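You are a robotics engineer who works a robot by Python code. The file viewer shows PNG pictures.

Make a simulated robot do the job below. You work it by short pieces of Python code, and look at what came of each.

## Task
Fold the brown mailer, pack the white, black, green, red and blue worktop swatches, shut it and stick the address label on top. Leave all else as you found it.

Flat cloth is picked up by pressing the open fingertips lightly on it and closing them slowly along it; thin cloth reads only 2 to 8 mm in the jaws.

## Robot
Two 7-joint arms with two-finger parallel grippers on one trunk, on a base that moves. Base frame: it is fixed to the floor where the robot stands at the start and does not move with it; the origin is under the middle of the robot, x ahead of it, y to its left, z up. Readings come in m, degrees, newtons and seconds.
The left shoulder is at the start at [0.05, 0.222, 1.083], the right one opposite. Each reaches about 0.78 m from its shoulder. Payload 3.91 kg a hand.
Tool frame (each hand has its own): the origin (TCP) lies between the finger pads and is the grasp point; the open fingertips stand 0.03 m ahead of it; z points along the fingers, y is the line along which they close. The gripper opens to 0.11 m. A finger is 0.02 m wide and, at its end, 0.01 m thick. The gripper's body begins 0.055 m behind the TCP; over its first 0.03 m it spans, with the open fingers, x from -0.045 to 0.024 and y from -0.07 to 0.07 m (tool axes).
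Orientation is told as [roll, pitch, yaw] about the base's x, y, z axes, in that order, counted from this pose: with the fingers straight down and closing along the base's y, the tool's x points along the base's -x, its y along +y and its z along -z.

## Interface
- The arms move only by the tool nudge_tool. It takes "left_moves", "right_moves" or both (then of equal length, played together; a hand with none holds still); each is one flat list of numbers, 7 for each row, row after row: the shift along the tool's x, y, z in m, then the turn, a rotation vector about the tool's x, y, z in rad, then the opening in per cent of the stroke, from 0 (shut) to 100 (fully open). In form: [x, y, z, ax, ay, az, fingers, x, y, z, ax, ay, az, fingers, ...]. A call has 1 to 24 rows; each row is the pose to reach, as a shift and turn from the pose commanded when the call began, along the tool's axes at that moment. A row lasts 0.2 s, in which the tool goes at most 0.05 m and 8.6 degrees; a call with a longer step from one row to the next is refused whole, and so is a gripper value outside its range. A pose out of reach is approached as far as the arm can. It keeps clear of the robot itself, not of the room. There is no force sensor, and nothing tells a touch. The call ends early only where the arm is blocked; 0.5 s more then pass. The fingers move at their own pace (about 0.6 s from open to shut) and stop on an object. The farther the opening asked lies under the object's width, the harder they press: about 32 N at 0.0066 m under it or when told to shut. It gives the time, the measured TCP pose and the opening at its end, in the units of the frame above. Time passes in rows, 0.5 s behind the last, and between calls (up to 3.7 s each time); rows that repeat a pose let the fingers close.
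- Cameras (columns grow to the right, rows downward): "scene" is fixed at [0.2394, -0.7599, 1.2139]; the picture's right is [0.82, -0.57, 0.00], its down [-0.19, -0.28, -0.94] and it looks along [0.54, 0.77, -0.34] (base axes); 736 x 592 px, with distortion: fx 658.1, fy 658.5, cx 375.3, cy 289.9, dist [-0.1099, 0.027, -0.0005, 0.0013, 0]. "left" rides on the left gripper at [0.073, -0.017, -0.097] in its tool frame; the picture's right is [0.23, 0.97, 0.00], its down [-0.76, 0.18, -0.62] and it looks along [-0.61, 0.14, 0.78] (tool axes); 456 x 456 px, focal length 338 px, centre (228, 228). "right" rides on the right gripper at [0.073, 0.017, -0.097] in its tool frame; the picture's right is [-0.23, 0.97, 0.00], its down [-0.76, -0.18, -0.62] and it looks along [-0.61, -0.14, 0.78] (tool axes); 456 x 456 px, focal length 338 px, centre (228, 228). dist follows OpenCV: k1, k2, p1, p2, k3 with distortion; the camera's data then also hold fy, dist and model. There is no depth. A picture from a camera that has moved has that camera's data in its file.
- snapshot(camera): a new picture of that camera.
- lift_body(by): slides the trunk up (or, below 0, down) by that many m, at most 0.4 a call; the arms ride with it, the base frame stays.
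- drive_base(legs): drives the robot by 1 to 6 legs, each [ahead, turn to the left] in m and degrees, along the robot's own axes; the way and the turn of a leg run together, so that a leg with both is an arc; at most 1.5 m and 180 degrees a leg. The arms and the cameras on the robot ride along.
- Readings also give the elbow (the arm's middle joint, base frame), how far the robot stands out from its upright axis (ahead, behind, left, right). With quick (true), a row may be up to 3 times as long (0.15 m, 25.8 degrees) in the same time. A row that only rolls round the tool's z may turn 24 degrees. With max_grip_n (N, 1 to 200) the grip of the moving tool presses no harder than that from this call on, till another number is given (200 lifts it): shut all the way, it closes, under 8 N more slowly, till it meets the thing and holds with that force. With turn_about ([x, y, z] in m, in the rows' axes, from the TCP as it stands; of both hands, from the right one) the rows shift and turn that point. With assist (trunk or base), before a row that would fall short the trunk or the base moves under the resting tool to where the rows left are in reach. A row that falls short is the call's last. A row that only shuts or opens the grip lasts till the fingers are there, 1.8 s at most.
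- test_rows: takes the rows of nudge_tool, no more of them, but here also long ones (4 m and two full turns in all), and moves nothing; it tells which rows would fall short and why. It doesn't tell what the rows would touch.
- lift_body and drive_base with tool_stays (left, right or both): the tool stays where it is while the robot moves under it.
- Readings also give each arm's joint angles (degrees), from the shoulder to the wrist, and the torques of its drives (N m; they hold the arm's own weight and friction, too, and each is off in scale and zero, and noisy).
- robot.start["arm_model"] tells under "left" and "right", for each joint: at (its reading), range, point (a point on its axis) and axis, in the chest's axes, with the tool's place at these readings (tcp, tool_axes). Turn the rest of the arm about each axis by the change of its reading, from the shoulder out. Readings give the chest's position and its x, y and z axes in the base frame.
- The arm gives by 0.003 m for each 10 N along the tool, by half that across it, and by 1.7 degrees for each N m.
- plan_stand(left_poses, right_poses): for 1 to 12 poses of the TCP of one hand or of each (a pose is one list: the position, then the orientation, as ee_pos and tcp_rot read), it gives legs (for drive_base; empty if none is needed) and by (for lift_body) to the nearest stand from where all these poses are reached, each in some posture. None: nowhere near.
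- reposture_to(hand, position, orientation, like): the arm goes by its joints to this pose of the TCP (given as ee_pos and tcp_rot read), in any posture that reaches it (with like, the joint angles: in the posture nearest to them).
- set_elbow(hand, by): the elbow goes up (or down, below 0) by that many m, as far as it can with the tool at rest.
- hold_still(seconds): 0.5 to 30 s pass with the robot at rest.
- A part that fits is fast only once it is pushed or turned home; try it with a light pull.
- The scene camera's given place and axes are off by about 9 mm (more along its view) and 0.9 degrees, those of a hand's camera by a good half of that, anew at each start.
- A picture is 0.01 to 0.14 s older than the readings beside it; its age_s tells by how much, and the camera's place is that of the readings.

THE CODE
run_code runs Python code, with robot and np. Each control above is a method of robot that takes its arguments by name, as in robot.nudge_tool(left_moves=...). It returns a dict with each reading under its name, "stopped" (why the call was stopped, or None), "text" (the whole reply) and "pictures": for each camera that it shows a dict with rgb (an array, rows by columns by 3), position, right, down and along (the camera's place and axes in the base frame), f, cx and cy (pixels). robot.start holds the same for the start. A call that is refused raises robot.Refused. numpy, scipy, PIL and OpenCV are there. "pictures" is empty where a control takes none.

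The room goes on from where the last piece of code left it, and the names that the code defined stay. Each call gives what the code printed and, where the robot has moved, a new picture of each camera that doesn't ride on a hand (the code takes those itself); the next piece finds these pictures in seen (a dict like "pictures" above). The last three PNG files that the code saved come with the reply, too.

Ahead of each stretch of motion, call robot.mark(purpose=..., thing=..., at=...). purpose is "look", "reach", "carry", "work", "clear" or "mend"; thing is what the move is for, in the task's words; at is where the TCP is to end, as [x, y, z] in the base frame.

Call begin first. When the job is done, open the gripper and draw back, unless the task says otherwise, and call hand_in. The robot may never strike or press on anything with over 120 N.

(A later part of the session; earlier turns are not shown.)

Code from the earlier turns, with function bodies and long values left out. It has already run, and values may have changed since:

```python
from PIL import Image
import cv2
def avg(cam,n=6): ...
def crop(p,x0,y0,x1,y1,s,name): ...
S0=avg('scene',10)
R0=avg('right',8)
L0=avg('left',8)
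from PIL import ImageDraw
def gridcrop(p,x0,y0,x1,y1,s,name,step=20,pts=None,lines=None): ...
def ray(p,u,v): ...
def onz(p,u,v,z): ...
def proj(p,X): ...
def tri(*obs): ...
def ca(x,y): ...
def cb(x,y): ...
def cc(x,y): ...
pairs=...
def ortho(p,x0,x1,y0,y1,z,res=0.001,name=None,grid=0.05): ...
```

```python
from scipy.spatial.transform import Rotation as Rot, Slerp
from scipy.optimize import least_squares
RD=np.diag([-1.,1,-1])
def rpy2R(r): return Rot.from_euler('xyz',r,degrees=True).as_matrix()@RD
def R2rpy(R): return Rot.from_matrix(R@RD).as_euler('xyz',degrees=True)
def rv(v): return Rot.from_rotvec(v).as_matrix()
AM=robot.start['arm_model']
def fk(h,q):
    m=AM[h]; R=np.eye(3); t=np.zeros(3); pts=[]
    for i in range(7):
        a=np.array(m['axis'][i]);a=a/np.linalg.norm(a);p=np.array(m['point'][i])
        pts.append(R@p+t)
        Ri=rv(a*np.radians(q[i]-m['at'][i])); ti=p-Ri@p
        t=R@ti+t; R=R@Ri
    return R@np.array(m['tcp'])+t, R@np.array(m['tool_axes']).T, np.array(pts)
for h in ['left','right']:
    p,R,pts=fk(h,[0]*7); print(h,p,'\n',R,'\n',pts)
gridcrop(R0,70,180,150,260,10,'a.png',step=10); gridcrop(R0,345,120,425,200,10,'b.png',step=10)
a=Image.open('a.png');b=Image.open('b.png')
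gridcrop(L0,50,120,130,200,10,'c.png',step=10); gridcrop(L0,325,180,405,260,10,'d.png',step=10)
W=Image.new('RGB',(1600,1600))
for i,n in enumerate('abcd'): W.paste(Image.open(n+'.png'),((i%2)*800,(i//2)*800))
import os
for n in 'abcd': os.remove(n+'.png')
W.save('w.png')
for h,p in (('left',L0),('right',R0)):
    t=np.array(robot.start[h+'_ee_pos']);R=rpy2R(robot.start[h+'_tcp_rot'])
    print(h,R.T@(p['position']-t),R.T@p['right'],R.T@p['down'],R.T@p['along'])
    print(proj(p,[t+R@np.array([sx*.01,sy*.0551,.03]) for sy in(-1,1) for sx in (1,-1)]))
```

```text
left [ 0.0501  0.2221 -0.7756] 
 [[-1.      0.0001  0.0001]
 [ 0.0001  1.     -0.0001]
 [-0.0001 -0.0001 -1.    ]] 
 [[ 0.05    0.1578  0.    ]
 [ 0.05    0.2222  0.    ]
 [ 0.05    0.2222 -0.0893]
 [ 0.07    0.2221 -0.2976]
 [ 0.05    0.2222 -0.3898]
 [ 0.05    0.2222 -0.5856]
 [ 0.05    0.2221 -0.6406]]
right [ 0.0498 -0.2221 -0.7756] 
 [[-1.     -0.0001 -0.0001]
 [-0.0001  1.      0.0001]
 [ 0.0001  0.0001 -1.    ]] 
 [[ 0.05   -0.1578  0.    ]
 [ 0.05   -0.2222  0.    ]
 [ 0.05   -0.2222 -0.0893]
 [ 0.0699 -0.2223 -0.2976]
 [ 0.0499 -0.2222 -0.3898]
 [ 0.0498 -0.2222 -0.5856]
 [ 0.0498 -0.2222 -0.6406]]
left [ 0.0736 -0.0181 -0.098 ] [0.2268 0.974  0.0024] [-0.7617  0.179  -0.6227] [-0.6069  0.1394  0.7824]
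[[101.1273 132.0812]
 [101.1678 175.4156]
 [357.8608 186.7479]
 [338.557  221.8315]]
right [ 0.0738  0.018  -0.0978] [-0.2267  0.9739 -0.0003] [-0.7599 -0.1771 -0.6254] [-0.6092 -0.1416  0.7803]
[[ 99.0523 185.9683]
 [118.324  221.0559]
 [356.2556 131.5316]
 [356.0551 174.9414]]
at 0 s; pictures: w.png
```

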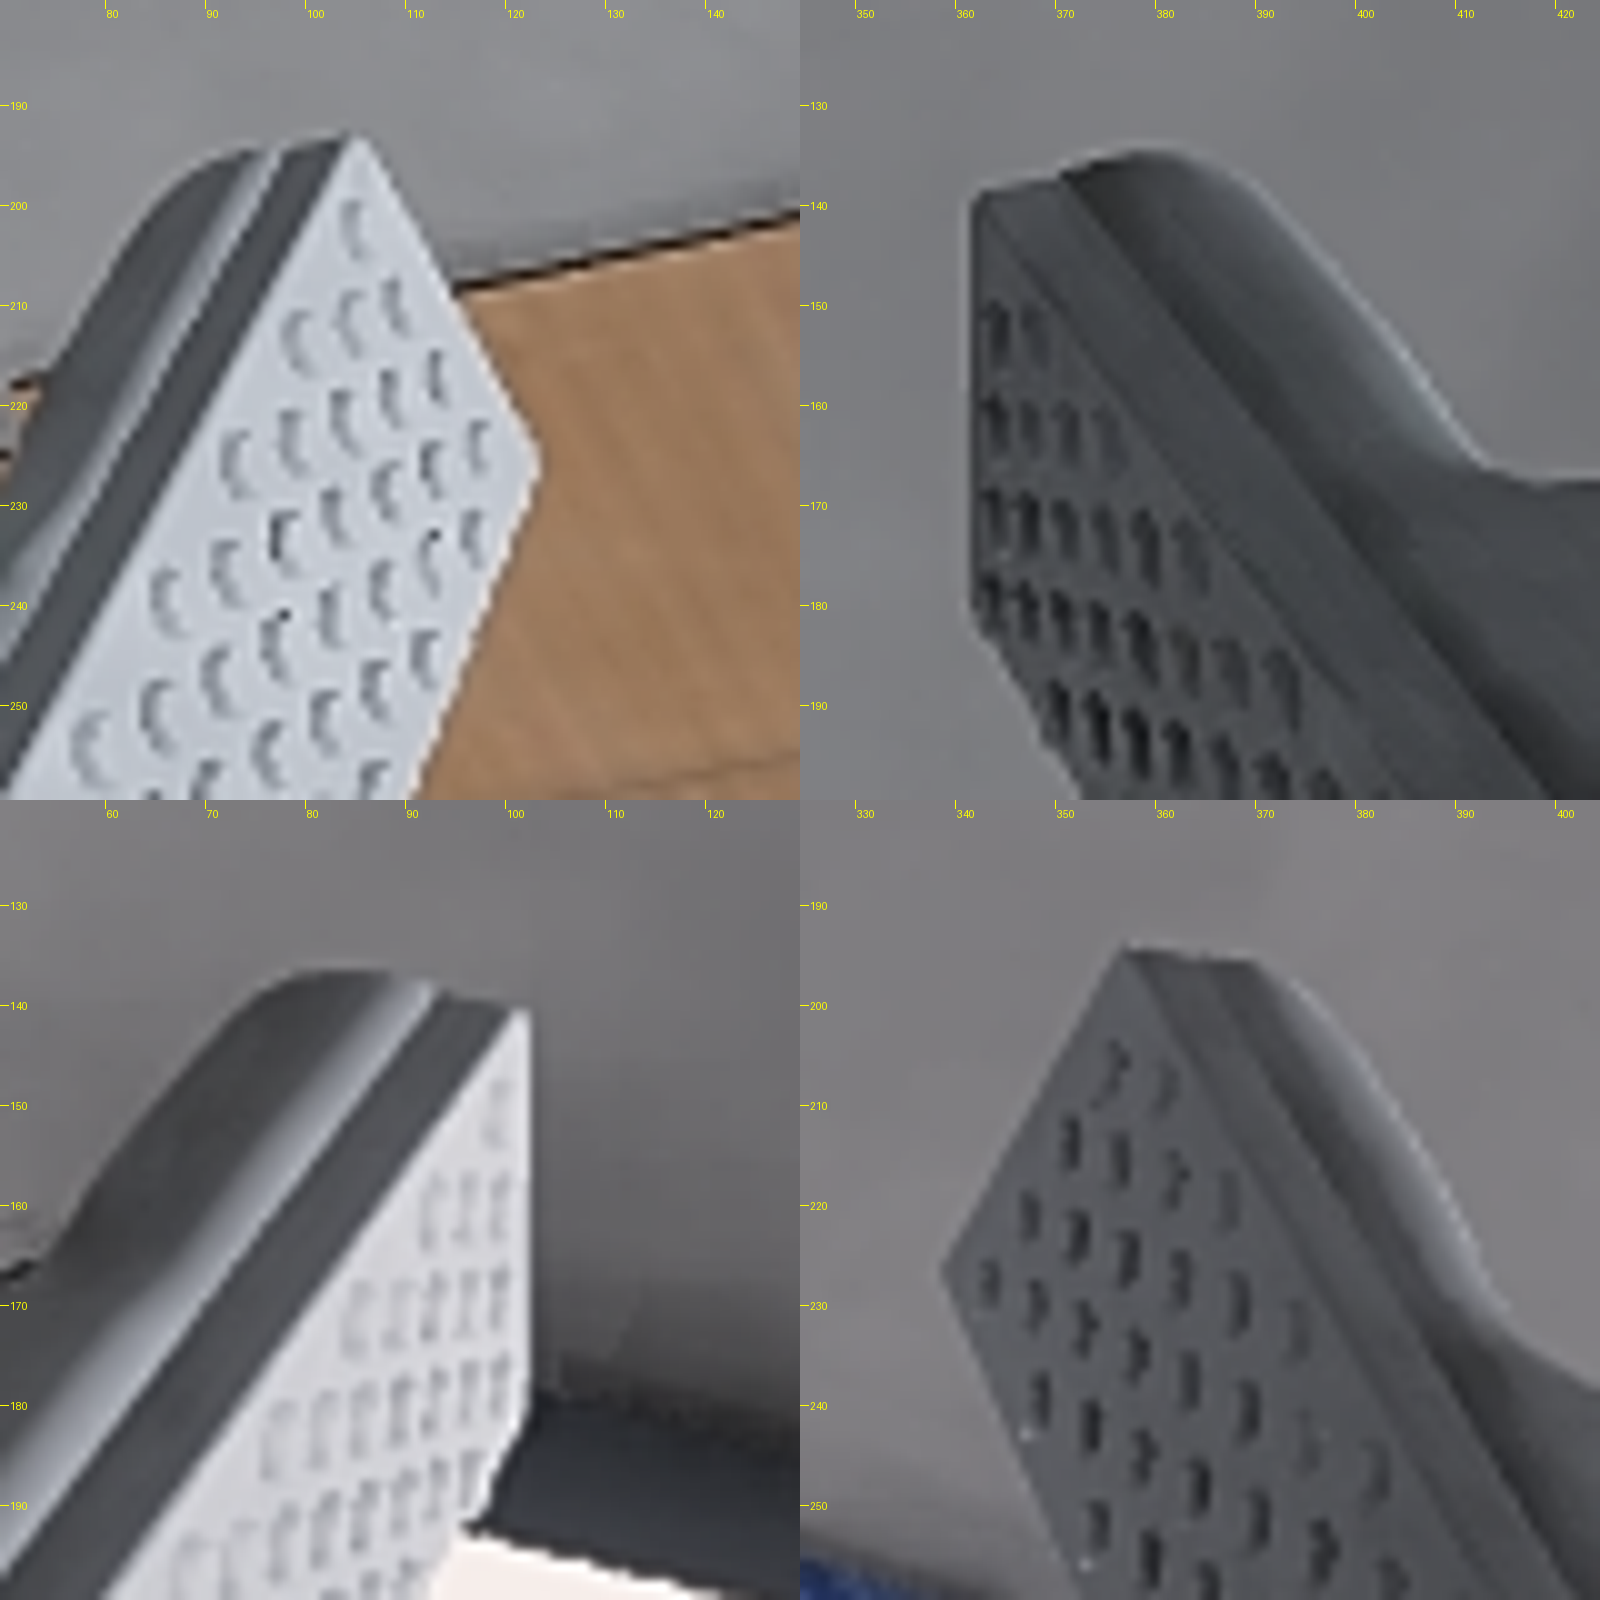

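```python
CMD={h:(np.array(robot.start[h+'_ee_pos']),rpy2R(robot.start[h+'_tcp_rot'])) for h in('left','right')}
def rel(base,p,R,g):
    p0,R0_=base
    return [float(x) for x in list(R0_.T@(np.array(p)-p0))+list(Rot.from_matrix(R0_.T@R).as_rotvec())+[g]]
def test(h,poses):
    rows=sum([rel(CMD[h],p,R,g) for p,R,g in poses],[])
    try: r=robot.test_rows(**{h+'_moves':rows}); return r['text']
    except robot.Refused as e: return 'REFUSED '+str(e)
for z in (0.85,0.7):
    print(z,test('right',[([x,0.0,z],rpy2R([0,0,90]),100) for x in np.arange(0.36,0.0,-0.02)]))
print(test('right',[([x,-0.15,0.88],rpy2R([0,0,90]),100) for x in np.arange(0.5,0.7,0.01)]))
print(onz(S0,0,430,0.85),onz(S0,0,330,0.85),onz(S0,0,590,0.85))
```

```text
0.85 right hand would fall short: row 1, 2, 11, 12, 13, 14, 15, 16, 17, 18 (row 1: joint 7 at its end (1 is at the shoulder); short by 0.019 m and 7.0 degrees; no clear posture reaches the last pose from here; it does with the base -0.2 m ahead and 0.0 to the left; with assist the robot looks for a place from which the rows are in reach)
0.7 right hand would fall short: row 1, 9, 10, 11, 12, 13, 14, 15, 16, 17, 18 (row 1: joint 7 at its end (1 is at the shoulder); short by 0.023 m and 5.0 degrees; no clear posture reaches the last pose from here; it does with the base -0.2 m ahead and 0.0 to the left and the trunk moved by -0.15; with assist the robot looks for a place from which the rows are in reach)
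right hand would fall short: row 1, 2, 3, 4, 5, 6, 7, 8, 9, 10, 11, 12, 13, 14, 15, 16, 17, 18, 19, 20 (row 1: joint 7 at its end (1 is at the shoulder); short by 0.105 m and 31.0 degrees; no clear posture reaches the last pose from here; it does with the base 0.1 m ahead and 0.0 to the left; with assist the robot looks for a place from which the rows are in reach)
[ 0.241  -0.0659  0.85  ] [0.2718 0.2314 0.85  ] [ 0.2132 -0.3113  0.85  ]
at 0 s; pictures: scene
```

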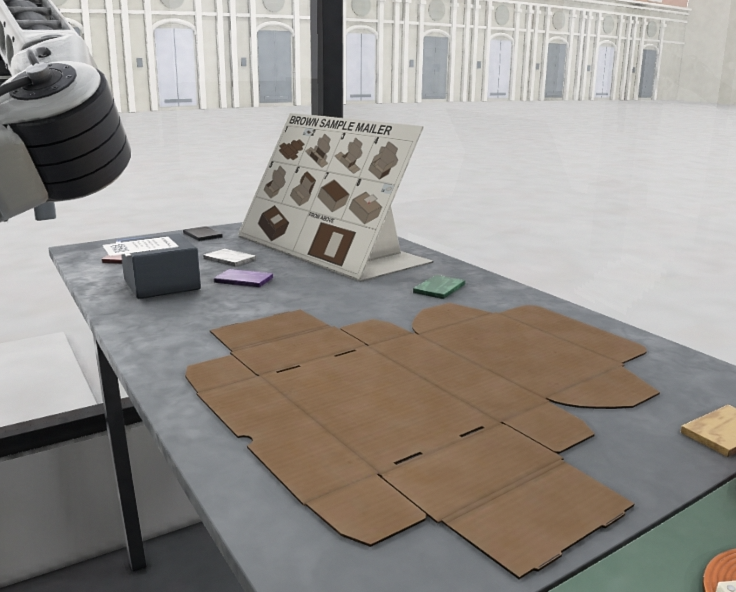

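```python
LIM=np.array(AM['left']['range'])
def fkJ(h,q):
    m=AM[h]; R=np.eye(3); t=np.zeros(3); pts=[];ax=[]
    for i in range(7):
        a=np.array(m['axis'][i]);a=a/np.linalg.norm(a);p=np.array(m['point'][i])
        pts.append(R@p+t); ax.append(R@a)
        th=np.radians(q[i]-m['at'][i]);K=np.array([[0,-a[2],a[1]],[a[2],0,-a[0]],[-a[1],a[0],0]])
        Ri=np.eye(3)+np.sin(th)*K+(1-np.cos(th))*K@K; ti=p-Ri@p
        t=R@ti+t; R=R@Ri
    P=R@np.array(m['tcp'])+t; pts=np.array(pts);ax=np.array(ax)
    return P,R@np.array(m['tool_axes']).T,pts,np.vstack([np.cross(ax,P-pts).T,ax.T])
def ik(h,p,R,q0,chest,heading=0,n=60,center=0.0):
    Rc=rv([0,0,np.radians(heading)]); p=Rc.T@(np.array(p)-chest); R=Rc.T@R
    q=np.array(q0,float); mid=LIM.mean(1); half=(LIM[:,1]-LIM[:,0])/2
    for it in range(n):
        P,Rr,pts,J=fkJ(h,q)
        e=np.r_[p-P,0.3*Rot.from_matrix(R@Rr.T).as_rotvec()]; J=J.copy(); J[3:]*=0.3
        Jp=J.T@np.linalg.inv(J@J.T+1e-4*np.eye(6))
        x=(q-mid)/half
        dq=Jp@e+(np.eye(7)-Jp@J)@(-0.3*x**7-center*x)*(it<n-10)
        dq=np.degrees(dq); s=np.abs(dq).max()
        if s>15: dq*=15/s
        q=np.clip(q+dq,LIM[:,0]+1,LIM[:,1]-1)
    P,Rr,pts,J=fkJ(h,q)
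    return q,np.linalg.norm(p-P),np.degrees(np.linalg.norm(Rot.from_matrix(R@Rr.T).as_rotvec())),(pts@Rc.T+chest)
Q0={h:np.array(robot.start[h+'_joint angles']) for h in CMD}
np.set_printoptions(precision=3)
for cz in (1.083,1.2):
  ch=np.array([0.18,0,cz])
  for h,p in (('right',[0.52,-0.22,0.88]),('left',[0.52,-0.05,0.88]),('right',[0.79,-0.18,0.88])):
    q=Q0[h]
    print(cz,h,p)
    for yaw in ([0,-45,-90,-135,-180,-225,-270] if h=='right' else [0,-45,-90,-135,-90,0,45,90,135,180]):
        q,e,a,pts=ik(h,p,rpy2R([0,0,yaw]),q,ch)
        print('  ',yaw,q.round(),round(e,3),round(a),pts[3])
```

```text
1.083 right [0.52, -0.22, 0.88]
   0 [  93.   62.  -96.  129.  -91.   86. -113.] 0.0 0 [ 0.387 -0.476  1.089]
   -45 [ 94.  62. -98. 129. -91.  86. -68.] 0.0 0 [ 0.387 -0.476  1.092]
   -90 [ 94.  62. -98. 129. -91.  86. -23.] 0.0 0 [ 0.387 -0.475  1.092]
   -135 [ 94.  62. -98. 129. -91.  86.  22.] 0.0 0 [ 0.387 -0.475  1.092]
   -180 [ 94.  62. -98. 129. -91.  86.  67.] 0.0 0 [ 0.387 -0.475  1.092]
   -225 [ 94.  62. -98. 129. -91.  86. 112.] 0.0 0 [ 0.387 -0.475  1.092]
   -270 [ 94.  62. -97. 129. -91.  86. 157.] 0.0 0 [ 0.387 -0.475  1.091]
1.083 left [0.52, -0.05, 0.88]
   0 [-65. 146.  71. 112. 102. -67.  99.] 0.163 27 [0.466 0.373 1.186]
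   -45 [-65. 146.  71. 112. 102. -67.  54.] 0.163 27 [0.466 0.373 1.186]
   -90 [-65. 146.  71. 112. 102. -67.   9.] 0.163 27 [0.466 0.373 1.186]
   -135 [-65. 146.  71. 112. 102. -67. -36.] 0.163 27 [0.466 0.373 1.186]
   -90 [-65. 146.  71. 112. 102. -67.   9.] 0.163 27 [0.466 0.373 1.186]
   0 [-65. 146.  71. 112. 102. -67.  99.] 0.163 27 [0.466 0.373 1.186]
   45 [-65. 146.  71. 112. 102. -67. 144.] 0.163 27 [0.466 0.373 1.186]
   90 [-65. 146.  67. 113. 102. -64. 171.] 0.158 14 [0.466 0.373 1.185]
   135 [-51. 146.  52. 119. 103. -47. 171.] 0.17 43 [0.436 0.376 1.234]
   180 [-51. 146.  53. 120.  98. -52. 171.] 0.181 89 [0.437 0.375 1.234]
1.083 right [0.79, -0.18, 0.88]
   0 [  90.   16.  -95.   42.  -86.   87. -155.] 0.0 0 [ 0.522 -0.285  1.083]
   -45 [  91.   16.  -97.   42.  -85.   86. -110.] 0.0 0 [ 0.522 -0.285  1.086]
   -90 [ 91.  16. -97.  42. -84.  86. -65.] 0.0 0 [ 0.522 -0.285  1.086]
   -135 [ 91.  16. -97.  42. -84.  86. -20.] 0.0 0 [ 0.522 -0.285  1.086]
   -180 [ 91.  16. -97.  42. -84.  86.  25.] 0.0 0 [ 0.522 -0.285  1.086]
   -225 [ 91.  16. -97.  41. -84.  86.  70.] 0.0 0 [ 0.522 -0.285  1.086]
   -270 [ 91.  16. -97.  41. -84.  86. 115.] 0.0 0 [ 0.522 -0.285  1.087]
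1.2 right [0.52, -0.22, 0.88]
   0 [  70.   59.  -95.  122. -111.   77. -114.] 0.0 0 [ 0.389 -0.467  1.141]
   -45 [  68.   59.  -93.  122. -111.   78.  -69.] 0.0 0 [ 0.387 -0.468  1.137]
   -90 [  68.   59.  -92.  122. -111.   78.  -24.] 0.0 0 [ 0.387 -0.468  1.136]
   -135 [  68.   59.  -92.  122. -111.   78.   21.] 0.0 0 [ 0.387 -0.468  1.136]
   -180 [  68.   59.  -92.  122. -111.   78.   66.] 0.0 0 [ 0.387 -0.468  1.135]
   -225 [  67.   59.  -91.  122. -112.   79.  110.] 0.0 0 [ 0.385 -0.468  1.132]
   -270 [  52.   58.  -74.  122. -115.   86.  152.] 0.0 0 [ 0.37  -0.465  1.097]
1.2 left [0.52, -0.05, 0.88]
   0 [-65. 146.  58. 114.  86. -54. 107.] 0.227 34 [0.467 0.375 1.299]
   -45 [-65. 146.  58. 114.  86. -54.  62.] 0.227 34 [0.467 0.375 1.299]
   -90 [-65. 146.  58. 114.  86. -54.  17.] 0.227 34 [0.467 0.375 1.299]
   -135 [-65. 146.  58. 114.  86. -54. -28.] 0.227 34 [0.467 0.375 1.299]
   -90 [-65. 146.  58. 114.  86. -54.  17.] 0.227 34 [0.467 0.375 1.299]
   0 [-65. 146.  58. 114.  86. -54. 107.] 0.227 34 [0.467 0.375 1.299]
   45 [-65. 146.  58. 114.  86. -54. 152.] 0.227 34 [0.467 0.375 1.299]
   90 [-65. 146.  61. 114.  85. -61. 171.] 0.24 19 [0.467 0.374 1.3  ]
   135 [-65. 146.  62. 113.  86. -67. 171.] 0.254 46 [0.467 0.374 1.3  ]
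   180 [-65. 146.  61. 112.  88. -69. 171.] 0.259 86 [0.467 0.374 1.3  ]
1.2 right [0.79, -0.18, 0.88]
   0 [  77.   10.  -92.   30.  -92.   77. -160.] 0.0 0 [ 0.519 -0.256  1.135]
   -45 [  77.   10.  -91.   30.  -93.   77. -115.] 0.0 0 [ 0.519 -0.256  1.134]
   -90 [ 77.  10. -91.  30. -94.  77. -70.] 0.0 0 [ 0.519 -0.256  1.134]
   -135 [ 77.  10. -91.  30. -94.  77. -25.] 0.0 0 [ 0.519 -0.256  1.134]
   -180 [ 77.  10. -91.  30. -94.  77.  20.] 0.0 0 [ 0.519 -0.256  1.134]
   -225 [ 77.  10. -91.  29. -94.  77.  65.] 0.0 0 [ 0.519 -0.256  1.134]
   -270 [ 77.  10. -91.  29. -94.  77. 110.] 0.0 0 [ 0.519 -0.256  1.134]
at 0 s; pictures: none, as the robot has not moved
```

```python
VIEWS={}
def keep(name,cam,n=4):
    L=[robot.snapshot(camera=cam) for i in range(n)]
    p=dict(L[-1]['pictures'][cam]); p['rgb']=np.mean([l['pictures'][cam]['rgb'].astype(np.float32) for l in L],0).clip(0,255).astype(np.uint8)
    p['cam']=cam; VIEWS[name]=p; return p
for n,p,c in (('S0',S0,'scene'),('R0',R0,'right'),('L0',L0,'left')): p['cam']=c; VIEWS[n]=p
def show(r):
    print('t',r.get('time_s'),'stopped',r['stopped'])
    for h in('left','right'):
        if h+'_ee_pos' in r: print(h,r[h+'_ee_pos'],r[h+'_tcp_rot'],r[h+'_grip_width'],r[h+'_joint angles'])
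    print('chest',r.get('chest position'),r.get('robot x, y, heading'))
robot.mark(purpose='reach',thing='brown mailer',at=[0.54,0.023,1.096])
r=robot.drive_base(legs=[[0.2,0]]); show(r); print(r['text']); LAST=r
R1=keep('R1','right');L1=keep('L1','left')
def two(ps,name='h.png',s=2,flip=True):
    W=Image.new('RGB',(int(456*s)*len(ps),int(456*s)))
    for i,p in enumerate(ps):
        im=Image.fromarray(p['rgb']).resize((int(456*s),int(456*s)),Image.BICUBIC)
        if flip: im=im.rotate(180)
        W.paste(im,(i*int(456*s),0))
    W.save(name)
two([L1,R1])
```

```text
t 1.8 stopped None
left [0.5722, 0.4327, 1.0746] [0.1, 0.0, 0.1] 0.1102 [-10.0, 117.9, 20.8, 94.3, 118.3, -96.4, 13.6]
right [0.5391, 0.0246, 1.0955] [0.0, 0.1, 0.1] 0.1102 [106.4, 7.5, -68.6, 93.3, -71.1, 111.5, -87.5]
chest [0.1986, 0.0011, 1.0817] [0.1998, 0.003, 0.0]
time_s: 1.8
left_ee_pos: [0.5722, 0.4327, 1.0746]
left_tcp_rot: [0.1, 0.0, 0.1]
left_grip_width: 0.1102
left_joint angles: [-10.0, 117.9, 20.8, 94.3, 118.3, -96.4, 13.6]
left_joint torques: [7.71, 7.67, 4.94, -2.99, -0.01, 0.19, 0.18]
left_elbow: [0.2897, 0.4793, 1.2234]
right_ee_pos: [0.5391, 0.0246, 1.0955]
right_tcp_rot: [0.0, 0.1, 0.1]
right_grip_width: 0.1102
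right_joint angles: [106.4, 7.5, -68.6, 93.3, -71.1, 111.5, -87.5]
right_joint torques: [11.04, 0.88, 5.29, -1.04, 0.12, 0.16, -0.15]
right_elbow: [0.5318, -0.2415, 1.1746]
trunk travel left (down, up): [-0.325, 0.157]
robot x, y, heading: [0.1998, 0.003, 0.0]
stands out: [0.42, 0.293, 0.549, 0.302]
chest position: [0.1986, 0.0011, 1.0817]
chest axes: [[1.0, 0.0017, -0.0004], [-0.0017, 1.0, 0.0], [0.0004, 0.0, 1.0]]
at 2 s; pictures: scene, h.png
```

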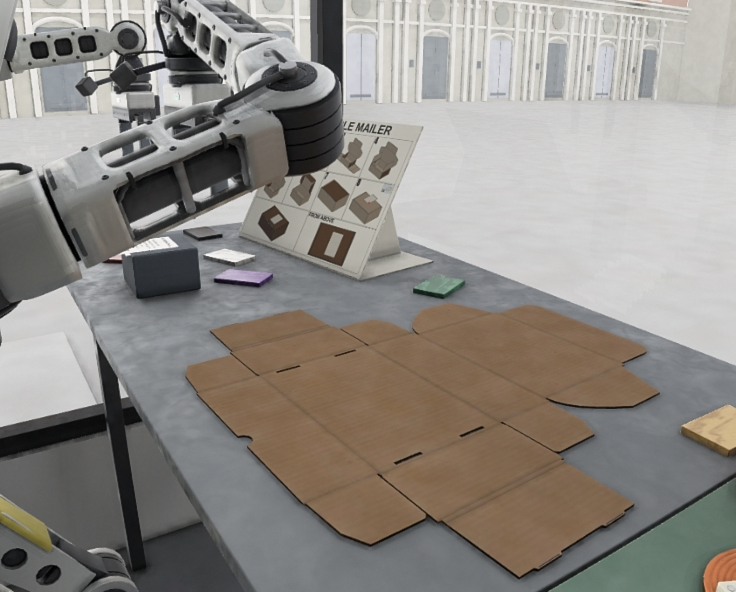

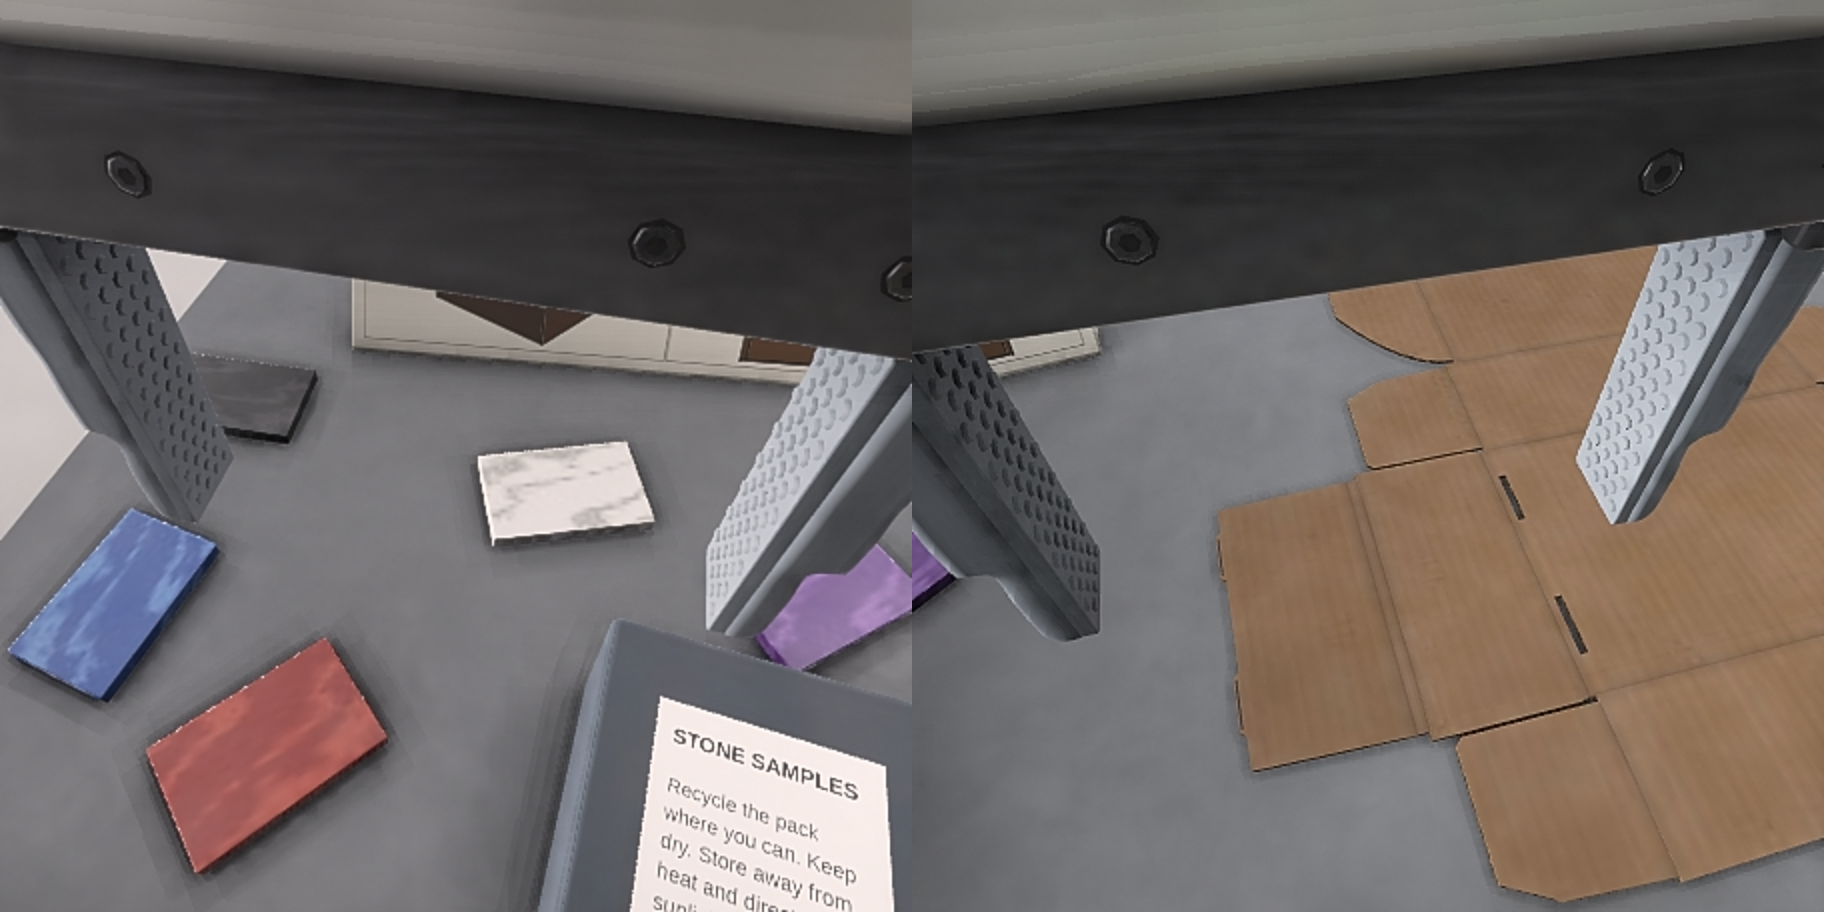

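```python
def unit(v): v=np.array(v,float); return v/np.linalg.norm(v)
def frame(z,x):
    z=unit(z); x=np.array(x,float); x=unit(x-z*(x@z)); return np.column_stack([x,np.cross(z,x),z])
def D(a): return np.radians(a)
def tilt(yaw,rx=0,ry=0):  # vertical hand with yaw, then turned about base x and y
    return rv([0,D(ry),0])@rv([D(rx),0,0])@rpy2R([0,0,yaw])
CH=np.array([0.198,0.001,1.083])
def chain(h,q,poses,ch=None):
    for p,R in poses:
        q,e,a,pts=ik(h,p,R,q,CH if ch is None else ch)
        print('  ',np.array(p),R2rpy(R).round(),q.round(),round(e,3),round(a),'elbow',pts[3])
    return q
qr=chain('right',[90,60,-95,125,90,-86,-20],[([0.52,-0.18,0.98],tilt(90)),([0.515,-0.18,0.88],tilt(90)),([0.6,-0.18,0.94],tilt(90)),([0.81,-0.2,0.88],tilt(90)),([0.6,-0.2,1.12],tilt(90)),([0.56,-0.46,0.88],tilt(0)),([0.56,-0.33,1.05],tilt(0,30)),([0.56,-0.33,0.89],tilt(0))])
ql=chain('left',[90,60,-95,125,90,-86,-20],[([0.61,0.02,0.98],tilt(-90,-35)),([0.61,0.0,0.88],tilt(-90,-35)),([0.5,0.0,0.88],tilt(-90,-35)),([0.56,-0.17,0.88],tilt(-90,-35)),([0.56,0.02,0.88],tilt(0)),([0.62,0.62,0.88],tilt(0)),([0.71,0.58,0.88],tilt(90)),([0.71,0.58,0.88],tilt(-90))])
print(tilt(-90,-35))
for h,p in (('left',L1),('right',R1)):
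    t=np.array(LAST[h+'_ee_pos']);R=rpy2R(LAST[h+'_tcp_rot'])
    print(h,(R.T@(p['position']-t)).round(4)*1000,R.T@p['right'],R.T@p['down'],R.T@p['along'],p['position']*1000)
print(L0['position']*1000,R0['position']*1000)
```

```text
[ 0.52 -0.18  0.98] [ 0.  0. 90.] [116.  54. -99. 129. 109. -90. -16.] 0.0 0 elbow [ 0.42  -0.451  1.163]
   [ 0.515 -0.18   0.88 ] [ 0.  0. 90.] [ 95.  55. -99. 133.  89. -85. -13.] 0.0 0 elbow [ 0.432 -0.455  1.097]
   [ 0.6  -0.18  0.94] [ 0.  0. 90.] [ 106.   48. -100.  113.  100.  -88.  -26.] 0.0 0 elbow [ 0.455 -0.429  1.138]
   [ 0.81 -0.2   0.88] [ 0.  0. 90.] [ 90.  18. -93.  41.  92. -88. -67.] 0.0 0 elbow [ 0.537 -0.294  1.08 ]
   [ 0.6  -0.2   1.12] [ 0.  0. 90.] [ 134.   43. -105.   97.  123. -102.  -37.] 0.0 0 elbow [ 0.417 -0.412  1.238]
   [ 0.56 -0.46  0.88] [0. 0. 0.] [ 88.  88. -90. 104.  89. -88.  16.] 0.0 0 elbow [ 0.277 -0.518  1.082]
   [ 0.56 -0.33  1.05] [30.  0.  0.] [105.  81. -81. 103. 126. -98.  31.] 0.0 0 elbow [ 0.309 -0.513  1.102]
   [ 0.56 -0.33  0.89] [0. 0. 0.] [ 90.  77. -91. 119.  90. -89.  42.] 0.0 0 elbow [ 0.332 -0.507  1.083]
   [0.61 0.02 0.98] [ -0. -35. -90.] [ 86.  37. -75. 108. 103. -70. -20.] 0.0 0 elbow [0.497 0.387 1.071]
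   [0.61 0.   0.88] [ -0. -35. -90.] [ 73.  34. -78. 106.  89. -63. -22.] 0.0 0 elbow [0.496 0.373 1.01 ]
   [0.5  0.   0.88] [ -0. -35. -90.] [ 69.  39. -80. 131.  76. -63.  -1.] 0.0 0 elbow [0.478 0.395 1.   ]
   [ 0.56 -0.17  0.88] [ -0. -35. -90.] [ 74.   4. -82.  95.  75. -63.  -1.] 0.0 0 elbow [0.535 0.225 1.003]
   [0.56 0.02 0.88] [0. 0. 0.] [ 96.  20. -99. 109.  93. -82.  89.] 0.0 0 elbow [0.534 0.305 1.11 ]
   [0.62 0.62 0.88] [0. 0. 0.] [ 88.  72. -91.  52.  91. -88. -20.] 0.0 0 elbow [0.357 0.501 1.08 ]
   [0.71 0.58 0.88] [ 0.  0. 90.] [ 87.  47. -85.  20.  87. -89.  62.] 0.0 0 elbow [0.464 0.428 1.075]
   [0.71 0.58 0.88] [  0.   0. -90.] [ 134.  -22.  -88.    3.   81. -103. -159.] 0.699 95 elbow [0.44  0.093 1.271]
[[-0.     1.     0.   ]
 [ 0.819  0.    -0.574]
 [-0.574 -0.    -0.819]]
left [ 72.1 -17.5 -97.6] [0.228 0.974 0.002] [-0.762  0.179 -0.622] [-0.607  0.14   0.783] [ 500.1  414.9 1172.2]
right [ 72.7  18.1 -97.9] [-0.227  0.974 -0.   ] [-0.761 -0.178 -0.624] [-0.607 -0.141  0.782] [ 466.5   42.6 1193.5]
[ 301.8  414.  1172.9] [ 267.1   40.9 1193.6]
at 2 s; pictures: none, as the robot has not moved
```

```python
def sync(r,hs=('left','right')):
    for h in hs: CMD[h]=(np.array(r[h+'_ee_pos']),rpy2R(r[h+'_tcp_rot']))
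sync(LAST); GR={'left':100,'right':100}
def repose(h,p,R,like):
    global LAST
    r=robot.reposture_to(hand=h,position=[float(x) for x in p],orientation=[float(x) for x in R2rpy(R)],like=[float(x) for x in like])
    CMD[h]=(np.array(p,float),R); LAST=r; show(r); return r
robot.mark(purpose='reach',thing='brown mailer',at=[0.51,-0.18,0.99])
repose('right',[0.51,-0.18,0.99],tilt(90),[110,54,-95,129,105,-90,-16])
R2=keep('R2','right')
robot.mark(purpose='reach',thing='brown mailer',at=[0.61,0.04,0.99])
repose('left',[0.61,0.04,0.99],tilt(-90,-30),[92,37,-80,108,105,-70,-20])
L2=keep('L2','left'); two([L2,R2])
```

```text
Traceback (most recent call last):
  File "code11", line 10, in <module>
    repose('right',[0.51,-0.18,0.99],tilt(90),[110,54,-95,129,105,-90,-16])
    ~~~~~~^^^^^^^^^^^^^^^^^^^^^^^^^^^^^^^^^^^^^^^^^^^^^^^^^^^^^^^^^^^^^^^^^
  File "code11", line 7, in repose
    r=robot.reposture_to(hand=h,position=[float(x) for x in p],orientation=[float(x) for x in R2rpy(R)],like=[float(x) for x in like])
Refused: it found no way there; nothing moved
at 2 s; pictures: scene
```

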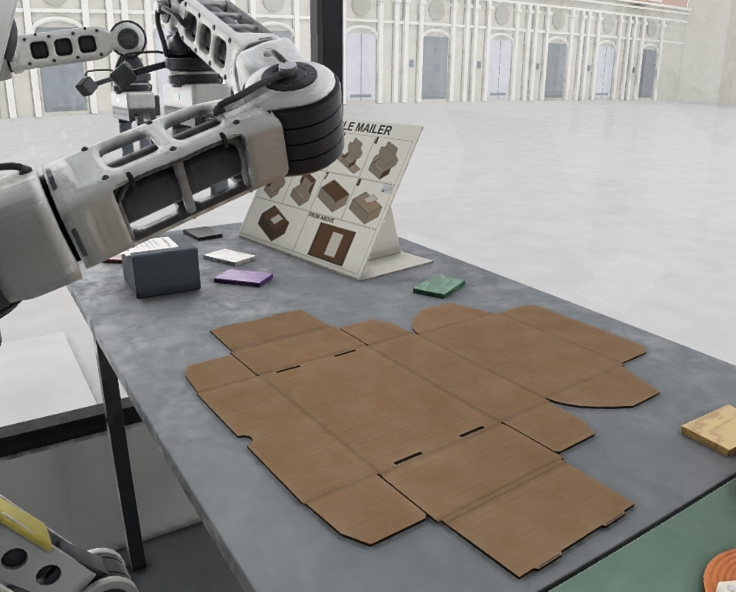

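```python
CMD['left']=(np.array([0.5733,0.4330,1.0748]),rpy2R([0.05,0,0.05])); CMD['right']=(np.array([0.5392,0.0245,1.0957]),rpy2R([0,0.05,0.05]))
LOG=[]
def ang(R1,R2): return np.degrees(np.linalg.norm(Rot.from_matrix(R1.T@R2).as_rotvec()))
def seg(a,b,n):
    w=Rot.from_matrix(a[1].T@b[1]).as_rotvec()
    return [(a[0]+(np.array(b[0])-a[0])*k/n,a[1]@rv(w*k/n),a[2]+(b[2]-a[2])*k/n) for k in range(1,n+1)]
def path(h,wps,v=0.2,w=40,start=None):
    """wps: (p,R,g[,n rows]); None keeps the last value"""
    cur=start if start is not None else (CMD[h][0],CMD[h][1],GR[h]); out=[]
    for wp in wps:
        b=(cur[0] if wp[0] is None else np.array(wp[0],float),cur[1] if wp[1] is None else wp[1],cur[2] if wp[2] is None else wp[2])
        d=np.linalg.norm(b[0]-cur[0]);a=ang(cur[1],b[1])
        n=int(np.ceil(max(d/(v*.2),a/(w*.2),1)-1e-6))
        if len(wp)>3: n=max(wp[3],int(np.ceil(d/.049)),int(np.ceil(a/8.5)))
        out+=seg(cur,b,n); cur=b
    return out
def stretch(h,rows,n):
    a=[(CMD[h][0],CMD[h][1],GR[h])]+rows; out=[]
    for k in range(1,n+1):
        s=k*len(rows)/n; i=min(int(s),len(rows)-1); f=s-i
        w=Rot.from_matrix(a[i][1].T@a[i+1][1]).as_rotvec()
        out.append((a[i][0]+(a[i+1][0]-a[i][0])*f,a[i][1]@rv(w*f),a[i][2]+(a[i+1][2]-a[i][2])*f))
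    return out
def dry(left=None,right=None):
    kw={}
    n=max(len(left or []),len(right or []))
    for h,rows in(('left',left),('right',right)):
        if rows:
            rows=rows+[rows[-1]]*(n-len(rows))
            if n>24: rows=[rows[i] for i in np.linspace(0,n-1,24).round().astype(int)]
            kw[h+'_moves']=sum([rel(CMD[h],*x) for x in rows],[])
    try: t=robot.test_rows(**kw)['text']
    except robot.Refused as e: t='REFUSED '+str(e)
    print('dry',n,'rows:',t); return t
def go(left=None,right=None,quiet=False,**kw):
    global LAST
    n=max(len(left or []),len(right or [])); R_={}
    for h,rows in(('left',left),('right',right)):
        if rows: R_[h]=rows+[rows[-1]]*(n-len(rows))
    for i in range(0,n,24):
        a={h+'_moves':sum([rel(CMD[h],x[0],x[1],min(100,max(0,x[2]))) for x in rows[i:i+24]],[]) for h,rows in R_.items()}
        r=robot.nudge_tool(**a,**kw); LAST=r
        for h,rows in R_.items():
            x=rows[min(i+24,n)-1]; CMD[h]=(x[0],x[1]); GR[h]=x[2]
        LOG.append(({h:CMD[h] for h in CMD},{k:v for k,v in r.items() if k!='pictures'}))
        extra=[l for l in r['text'].split('\n') if l.split(':')[0] not in r]
        if extra: print('NOTE',extra)
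        if r['stopped']: print('STOPPED',r['stopped']); st(); raise RuntimeError('stopped')
    if not quiet: st()
    return r
def st(r=None):
    r=r or LAST
    for h in('left','right'):
        p=np.array(r[h+'_ee_pos']);R=rpy2R(r[h+'_tcp_rot'])
        print(h,p.round(4).tolist(),r[h+'_tcp_rot'],'w',r[h+'_grip_width'],'err mm',((p-CMD[h][0])*1000).round(1),'deg',np.degrees(Rot.from_matrix(R@CMD[h][1].T).as_rotvec()).round(1),'q',np.round(r[h+'_joint angles']).astype(int).tolist(),'tq',r[h+'_joint torques'])
    print('t',r['time_s'],'chest',r['chest position'])
rows=path('right',[([0.51,-0.22,0.99],tilt(-90),100)])
if 'short' not in dry(right=rows):
    robot.mark(purpose='reach',thing='brown mailer',at=[0.51,-0.22,0.99])
    go(right=rows); R2=keep('R2','right')
    robot.mark(purpose='reach',thing='brown mailer',at=[0.61,0.04,0.99])
    repose('left',[0.61,0.04,0.99],tilt(-90,-30),[92,37,-80,108,105,-70,-20])
    L2=keep('L2','left'); two([L2,R2])
```

```text
dry 12 rows: every row is in reach
left [0.5726, 0.4329, 1.0747] [0.1, 0.0, 0.1] w 0.1102 err mm [-0.7 -0.1 -0.1] deg [0. 0. 0.] q [-10, 118, 21, 94, 118, -96, 14] tq [7.65, 8.72, 5.0, -2.65, 0.0, 0.12, 0.18]
right [0.5104, -0.2214, 0.9894] [-0.2, 0.0, -89.8] w 0.1102 err mm [ 0.4 -1.4 -0.6] deg [-0.   0.2  0.2] q [113, 64, -93, 131, -71, 97, -22] tq [7.59, -2.84, 4.5, -1.56, 0.11, 0.25, -0.13]
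t 4.7 chest [0.1991, 0.0013, 1.0817]
t 8.6 stopped None
left [0.6095, 0.0404, 0.9881] [0.2, -30.0, -90.0] 0.1102 [89.4, 38.1, -75.9, 107.7, 103.9, -74.9, -20.2]
right [0.511, -0.2214, 0.9906] [-0.1, 0.0, -89.9] 0.1102 [112.5, 63.7, -92.9, 131.2, -70.9, 96.5, -21.7]
chest [0.1979, 0.0006, 1.0843] [0.2012, -0.0005, 0.3]
at 9 s; pictures: scene, h.png
```

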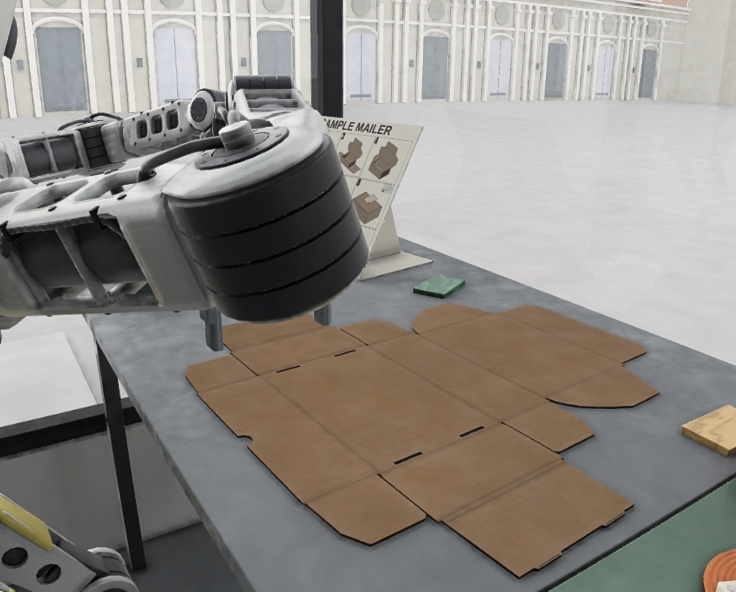

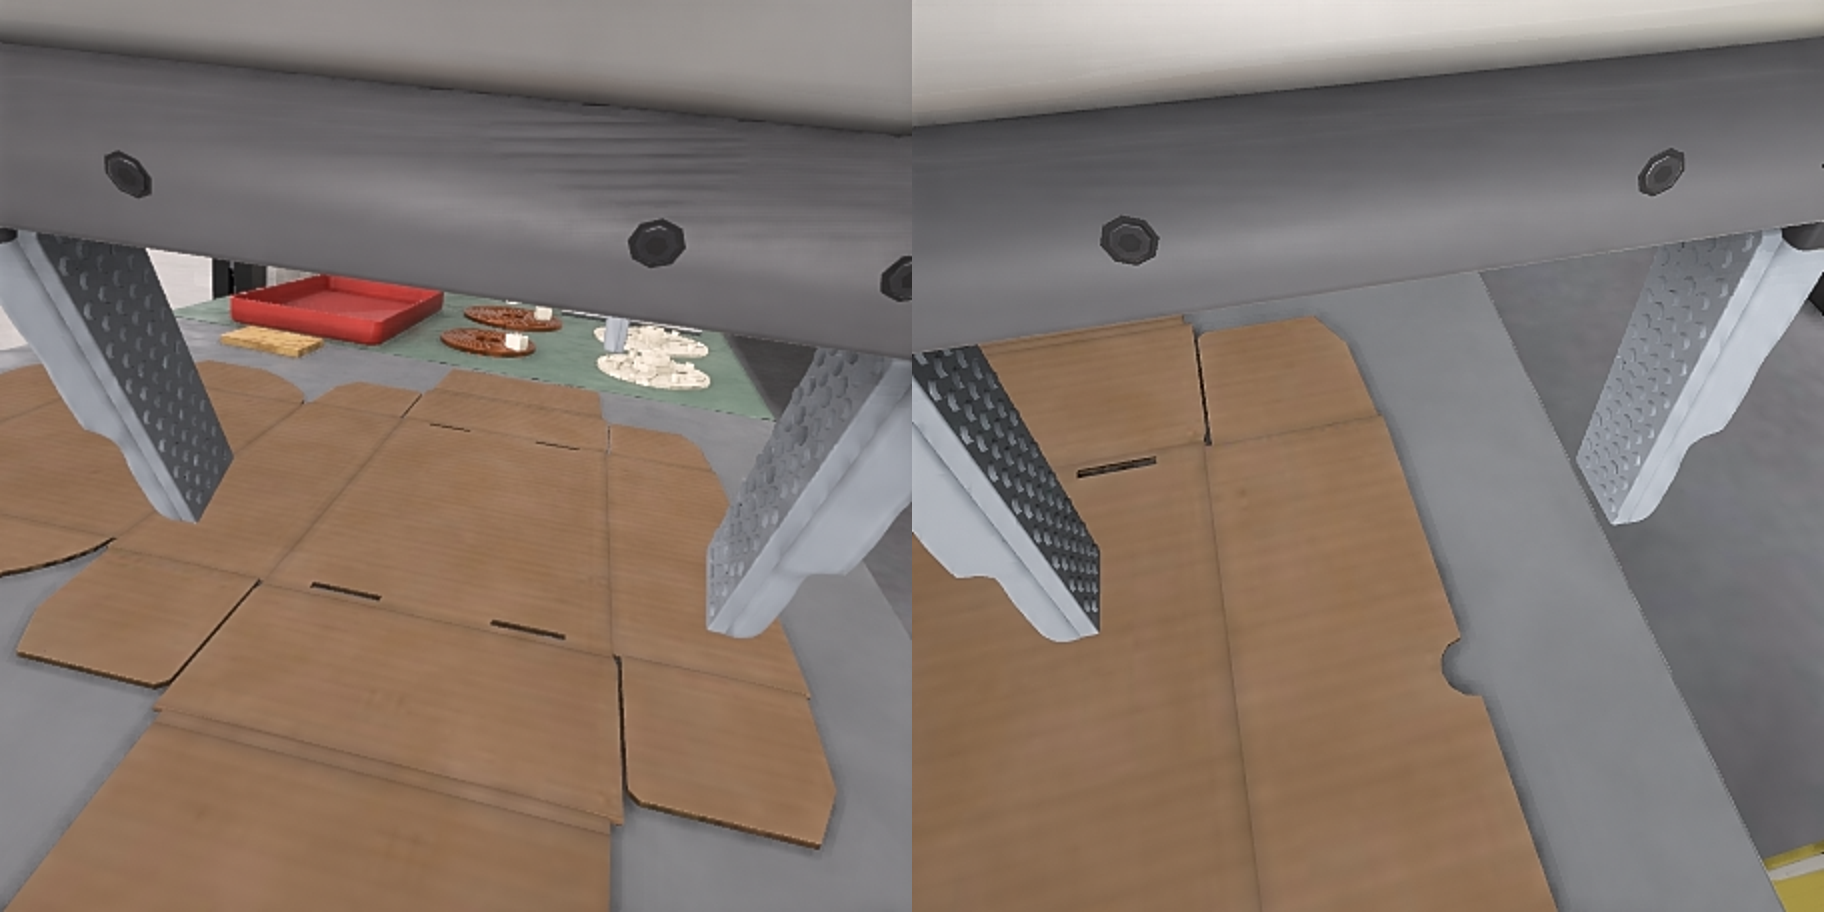

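```python
CAL={c:np.zeros(6) for c in('scene','left','right')}
def corr(p,c=None,extra=None):
    c=CAL[p['cam']] if c is None else c
    if extra is not None: c=c+extra
    B=np.column_stack([p['right'],p['down'],p['along']]); U,_,Vt=np.linalg.svd(B); B=U@Vt
    q=dict(p); q['position']=p['position']+B@c[:3]; B2=B@rv(c[3:]); q['right'],q['down'],q['along']=B2.T; return q
def t2(X,Y,k=0): return (455.5-(X-912*k)/2,455.5-Y/2)
# named points: (u,v) first guesses, side by sign
PT={'bf':(-.077,.119),'bb':(.077,.119),'if':(-.072,.286),'ib':(.072,.286),'fw':(-.156,.12),'no':(-.156,.011),'dr':(.155,.112),'sf':(-.078,.203),'sb':(.078,.203),'e1':(-.152,.17),'e2':(-.139,.193),'dt':(.27,.18)}
OBS=[('S0','if',1,ca(238,243)),('S0','sf',1,ca(361,376)),('S0','bf',1,ca(535,513)),('S0','e1',1,ca(92,513)),('S0','e2',1,ca(105,458)),('S0','fw',1,ca(159,621)),('S0','no',-1,ca(463,937)),('S0','bf',-1,cb(392,294)),('S0','bb',1,ca(1193,333)),('S0','dr',1,ca(1493,266)),('S0','ib',1,ca(785,116)),
('S0','bb',-1,cb(885,88)),('S0','if',-1,cb(957,708)),('S0','ib',-1,cb(1417,416)),('S0','fw',-1,cb(95,415)),('S0','e1',-1,cb(245,535)),('S0','e2',-1,cb(362,578)),('S0','sf',-1,cb(632,485)),
('R0','if',1,cc(1378,268)),('R0','sf',1,cc(1077,304)),('R0','bf',1,cc(802,357)),('R0','e1',1,cc(888,118)),('R0','e2',1,cc(992,134)),('R0','fw',1,cc(701,139)),('R0','no',-1,cc(250,235)),('R0','bf',-1,cc(76,493)),
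('R1','if',1,t2(1254,769,1)),('R1','ib',1,t2(1218,511,1)),('R1','bf',1,t2(1597,698,1)),('R1','bb',1,t2(1483,449,1)),('R1','dr',1,t2(1453,361,1)),('R1','fw',1,t2(1680,881,1)),
('R2','bf',-1,t2(1208,443,1)),('R2','fw',-1,t2(1382,415,1)),('R2','no',-1,t2(1460,638,1)),('R2','no',1,t2(1481,695,1)),('R2','e1',-1,t2(1346,338,1)),
('L2','bb',1,t2(259,580)),('L2','bf',1,t2(616,657)),('L2','bb',-1,t2(403,416)),('L2','bf',-1,t2(607,450)),('L2','sf',1,t2(622,822)),('L2','sb',1,t2(154,708)),('L2','dr',1,t2(112,538)),('L2','e2',1,t2(820,845)),('L2','e1',1,t2(835,790))]
names=list(PT)
def b2w(B,u,v,w=0):
    c,s=np.cos(B[3]),np.sin(B[3]); return np.stack(np.broadcast_arrays(B[0]+c*u-s*v,B[1]+s*u+c*v,B[2]+w+0*u),-1)
SIG={'scene':[.006,.006,.01]+[D(.6)]*3,'left':[.003]*3+[D(.4)]*3,'right':[.003]*3+[D(.4)]*3}
def f(x):
    B=x[:4]; C={c:x[4+6*i:10+6*i] for i,c in enumerate(CAL)}; pts=x[22:].reshape(-1,2); res=[]
    for vn,n,s,uv in OBS:
        p=corr(VIEWS[vn],C[VIEWS[vn]['cam']]); u,v=pts[names.index(n)]
        res+=list((proj(p,b2w(B,u,s*v))[0]-uv)/0.7)
    for c in C: res+=list(C[c]/SIG[c])
    res+=[(pts[0,0]+pts[1,0])/1e-4]+list((pts.ravel()-np.ravel(list(PT.values())))/0.02)
    return np.array(res)
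x0=np.r_[0.615,-0.22,0.852,0.02,np.zeros(18),np.ravel(list(PT.values()))]
s=least_squares(f,x0,loss='soft_l1'); x=s.x; np.set_printoptions(precision=4)
print(x[:4],x[4:22].reshape(3,6)*np.r_[[1000]*3,[57.3]*3],dict(zip(names,x[22:].reshape(-1,2))),np.abs(s.fun[:2*len(OBS)]).mean()*.7,sep='\n')
print(np.sqrt(np.diag(np.linalg.inv(s.jac.T@s.jac)))[:4])
BOX=x[:4].copy()
for i,c in enumerate(CAL): CAL[c]=x[4+6*i:10+6*i].copy()
```

```text
[ 0.6348 -0.2224  0.8503  0.013 ]
[[ 13.0548   0.7912 -13.4393   0.8833   0.6691  -0.4542]
 [ -1.3262  -2.7646  -3.8914   0.7016   0.22     0.0881]
 [ -0.8493  -1.2091  -2.4159   0.2008  -0.1606  -0.0097]]
{'bf': array([-0.0834,  0.1259]), 'bb': array([0.0834, 0.1259]), 'if': array([-0.0758,  0.2988]), 'ib': array([0.0756, 0.2992]), 'fw': array([-0.1647,  0.1252]), 'no': array([-0.1651,  0.011 ]), 'dr': array([0.1663, 0.1179]), 'sf': array([-0.0831,  0.2116]), 'sb': array([0.0821, 0.2118]), 'e1': array([-0.1591,  0.1771]), 'e2': array([-0.147 ,  0.2021]), 'dt': array([0.27, 0.18])}
0.27044128584246724
[0.001 0.001 0.003 0.003]
at 9 s; pictures: none, as the robot has not moved
```

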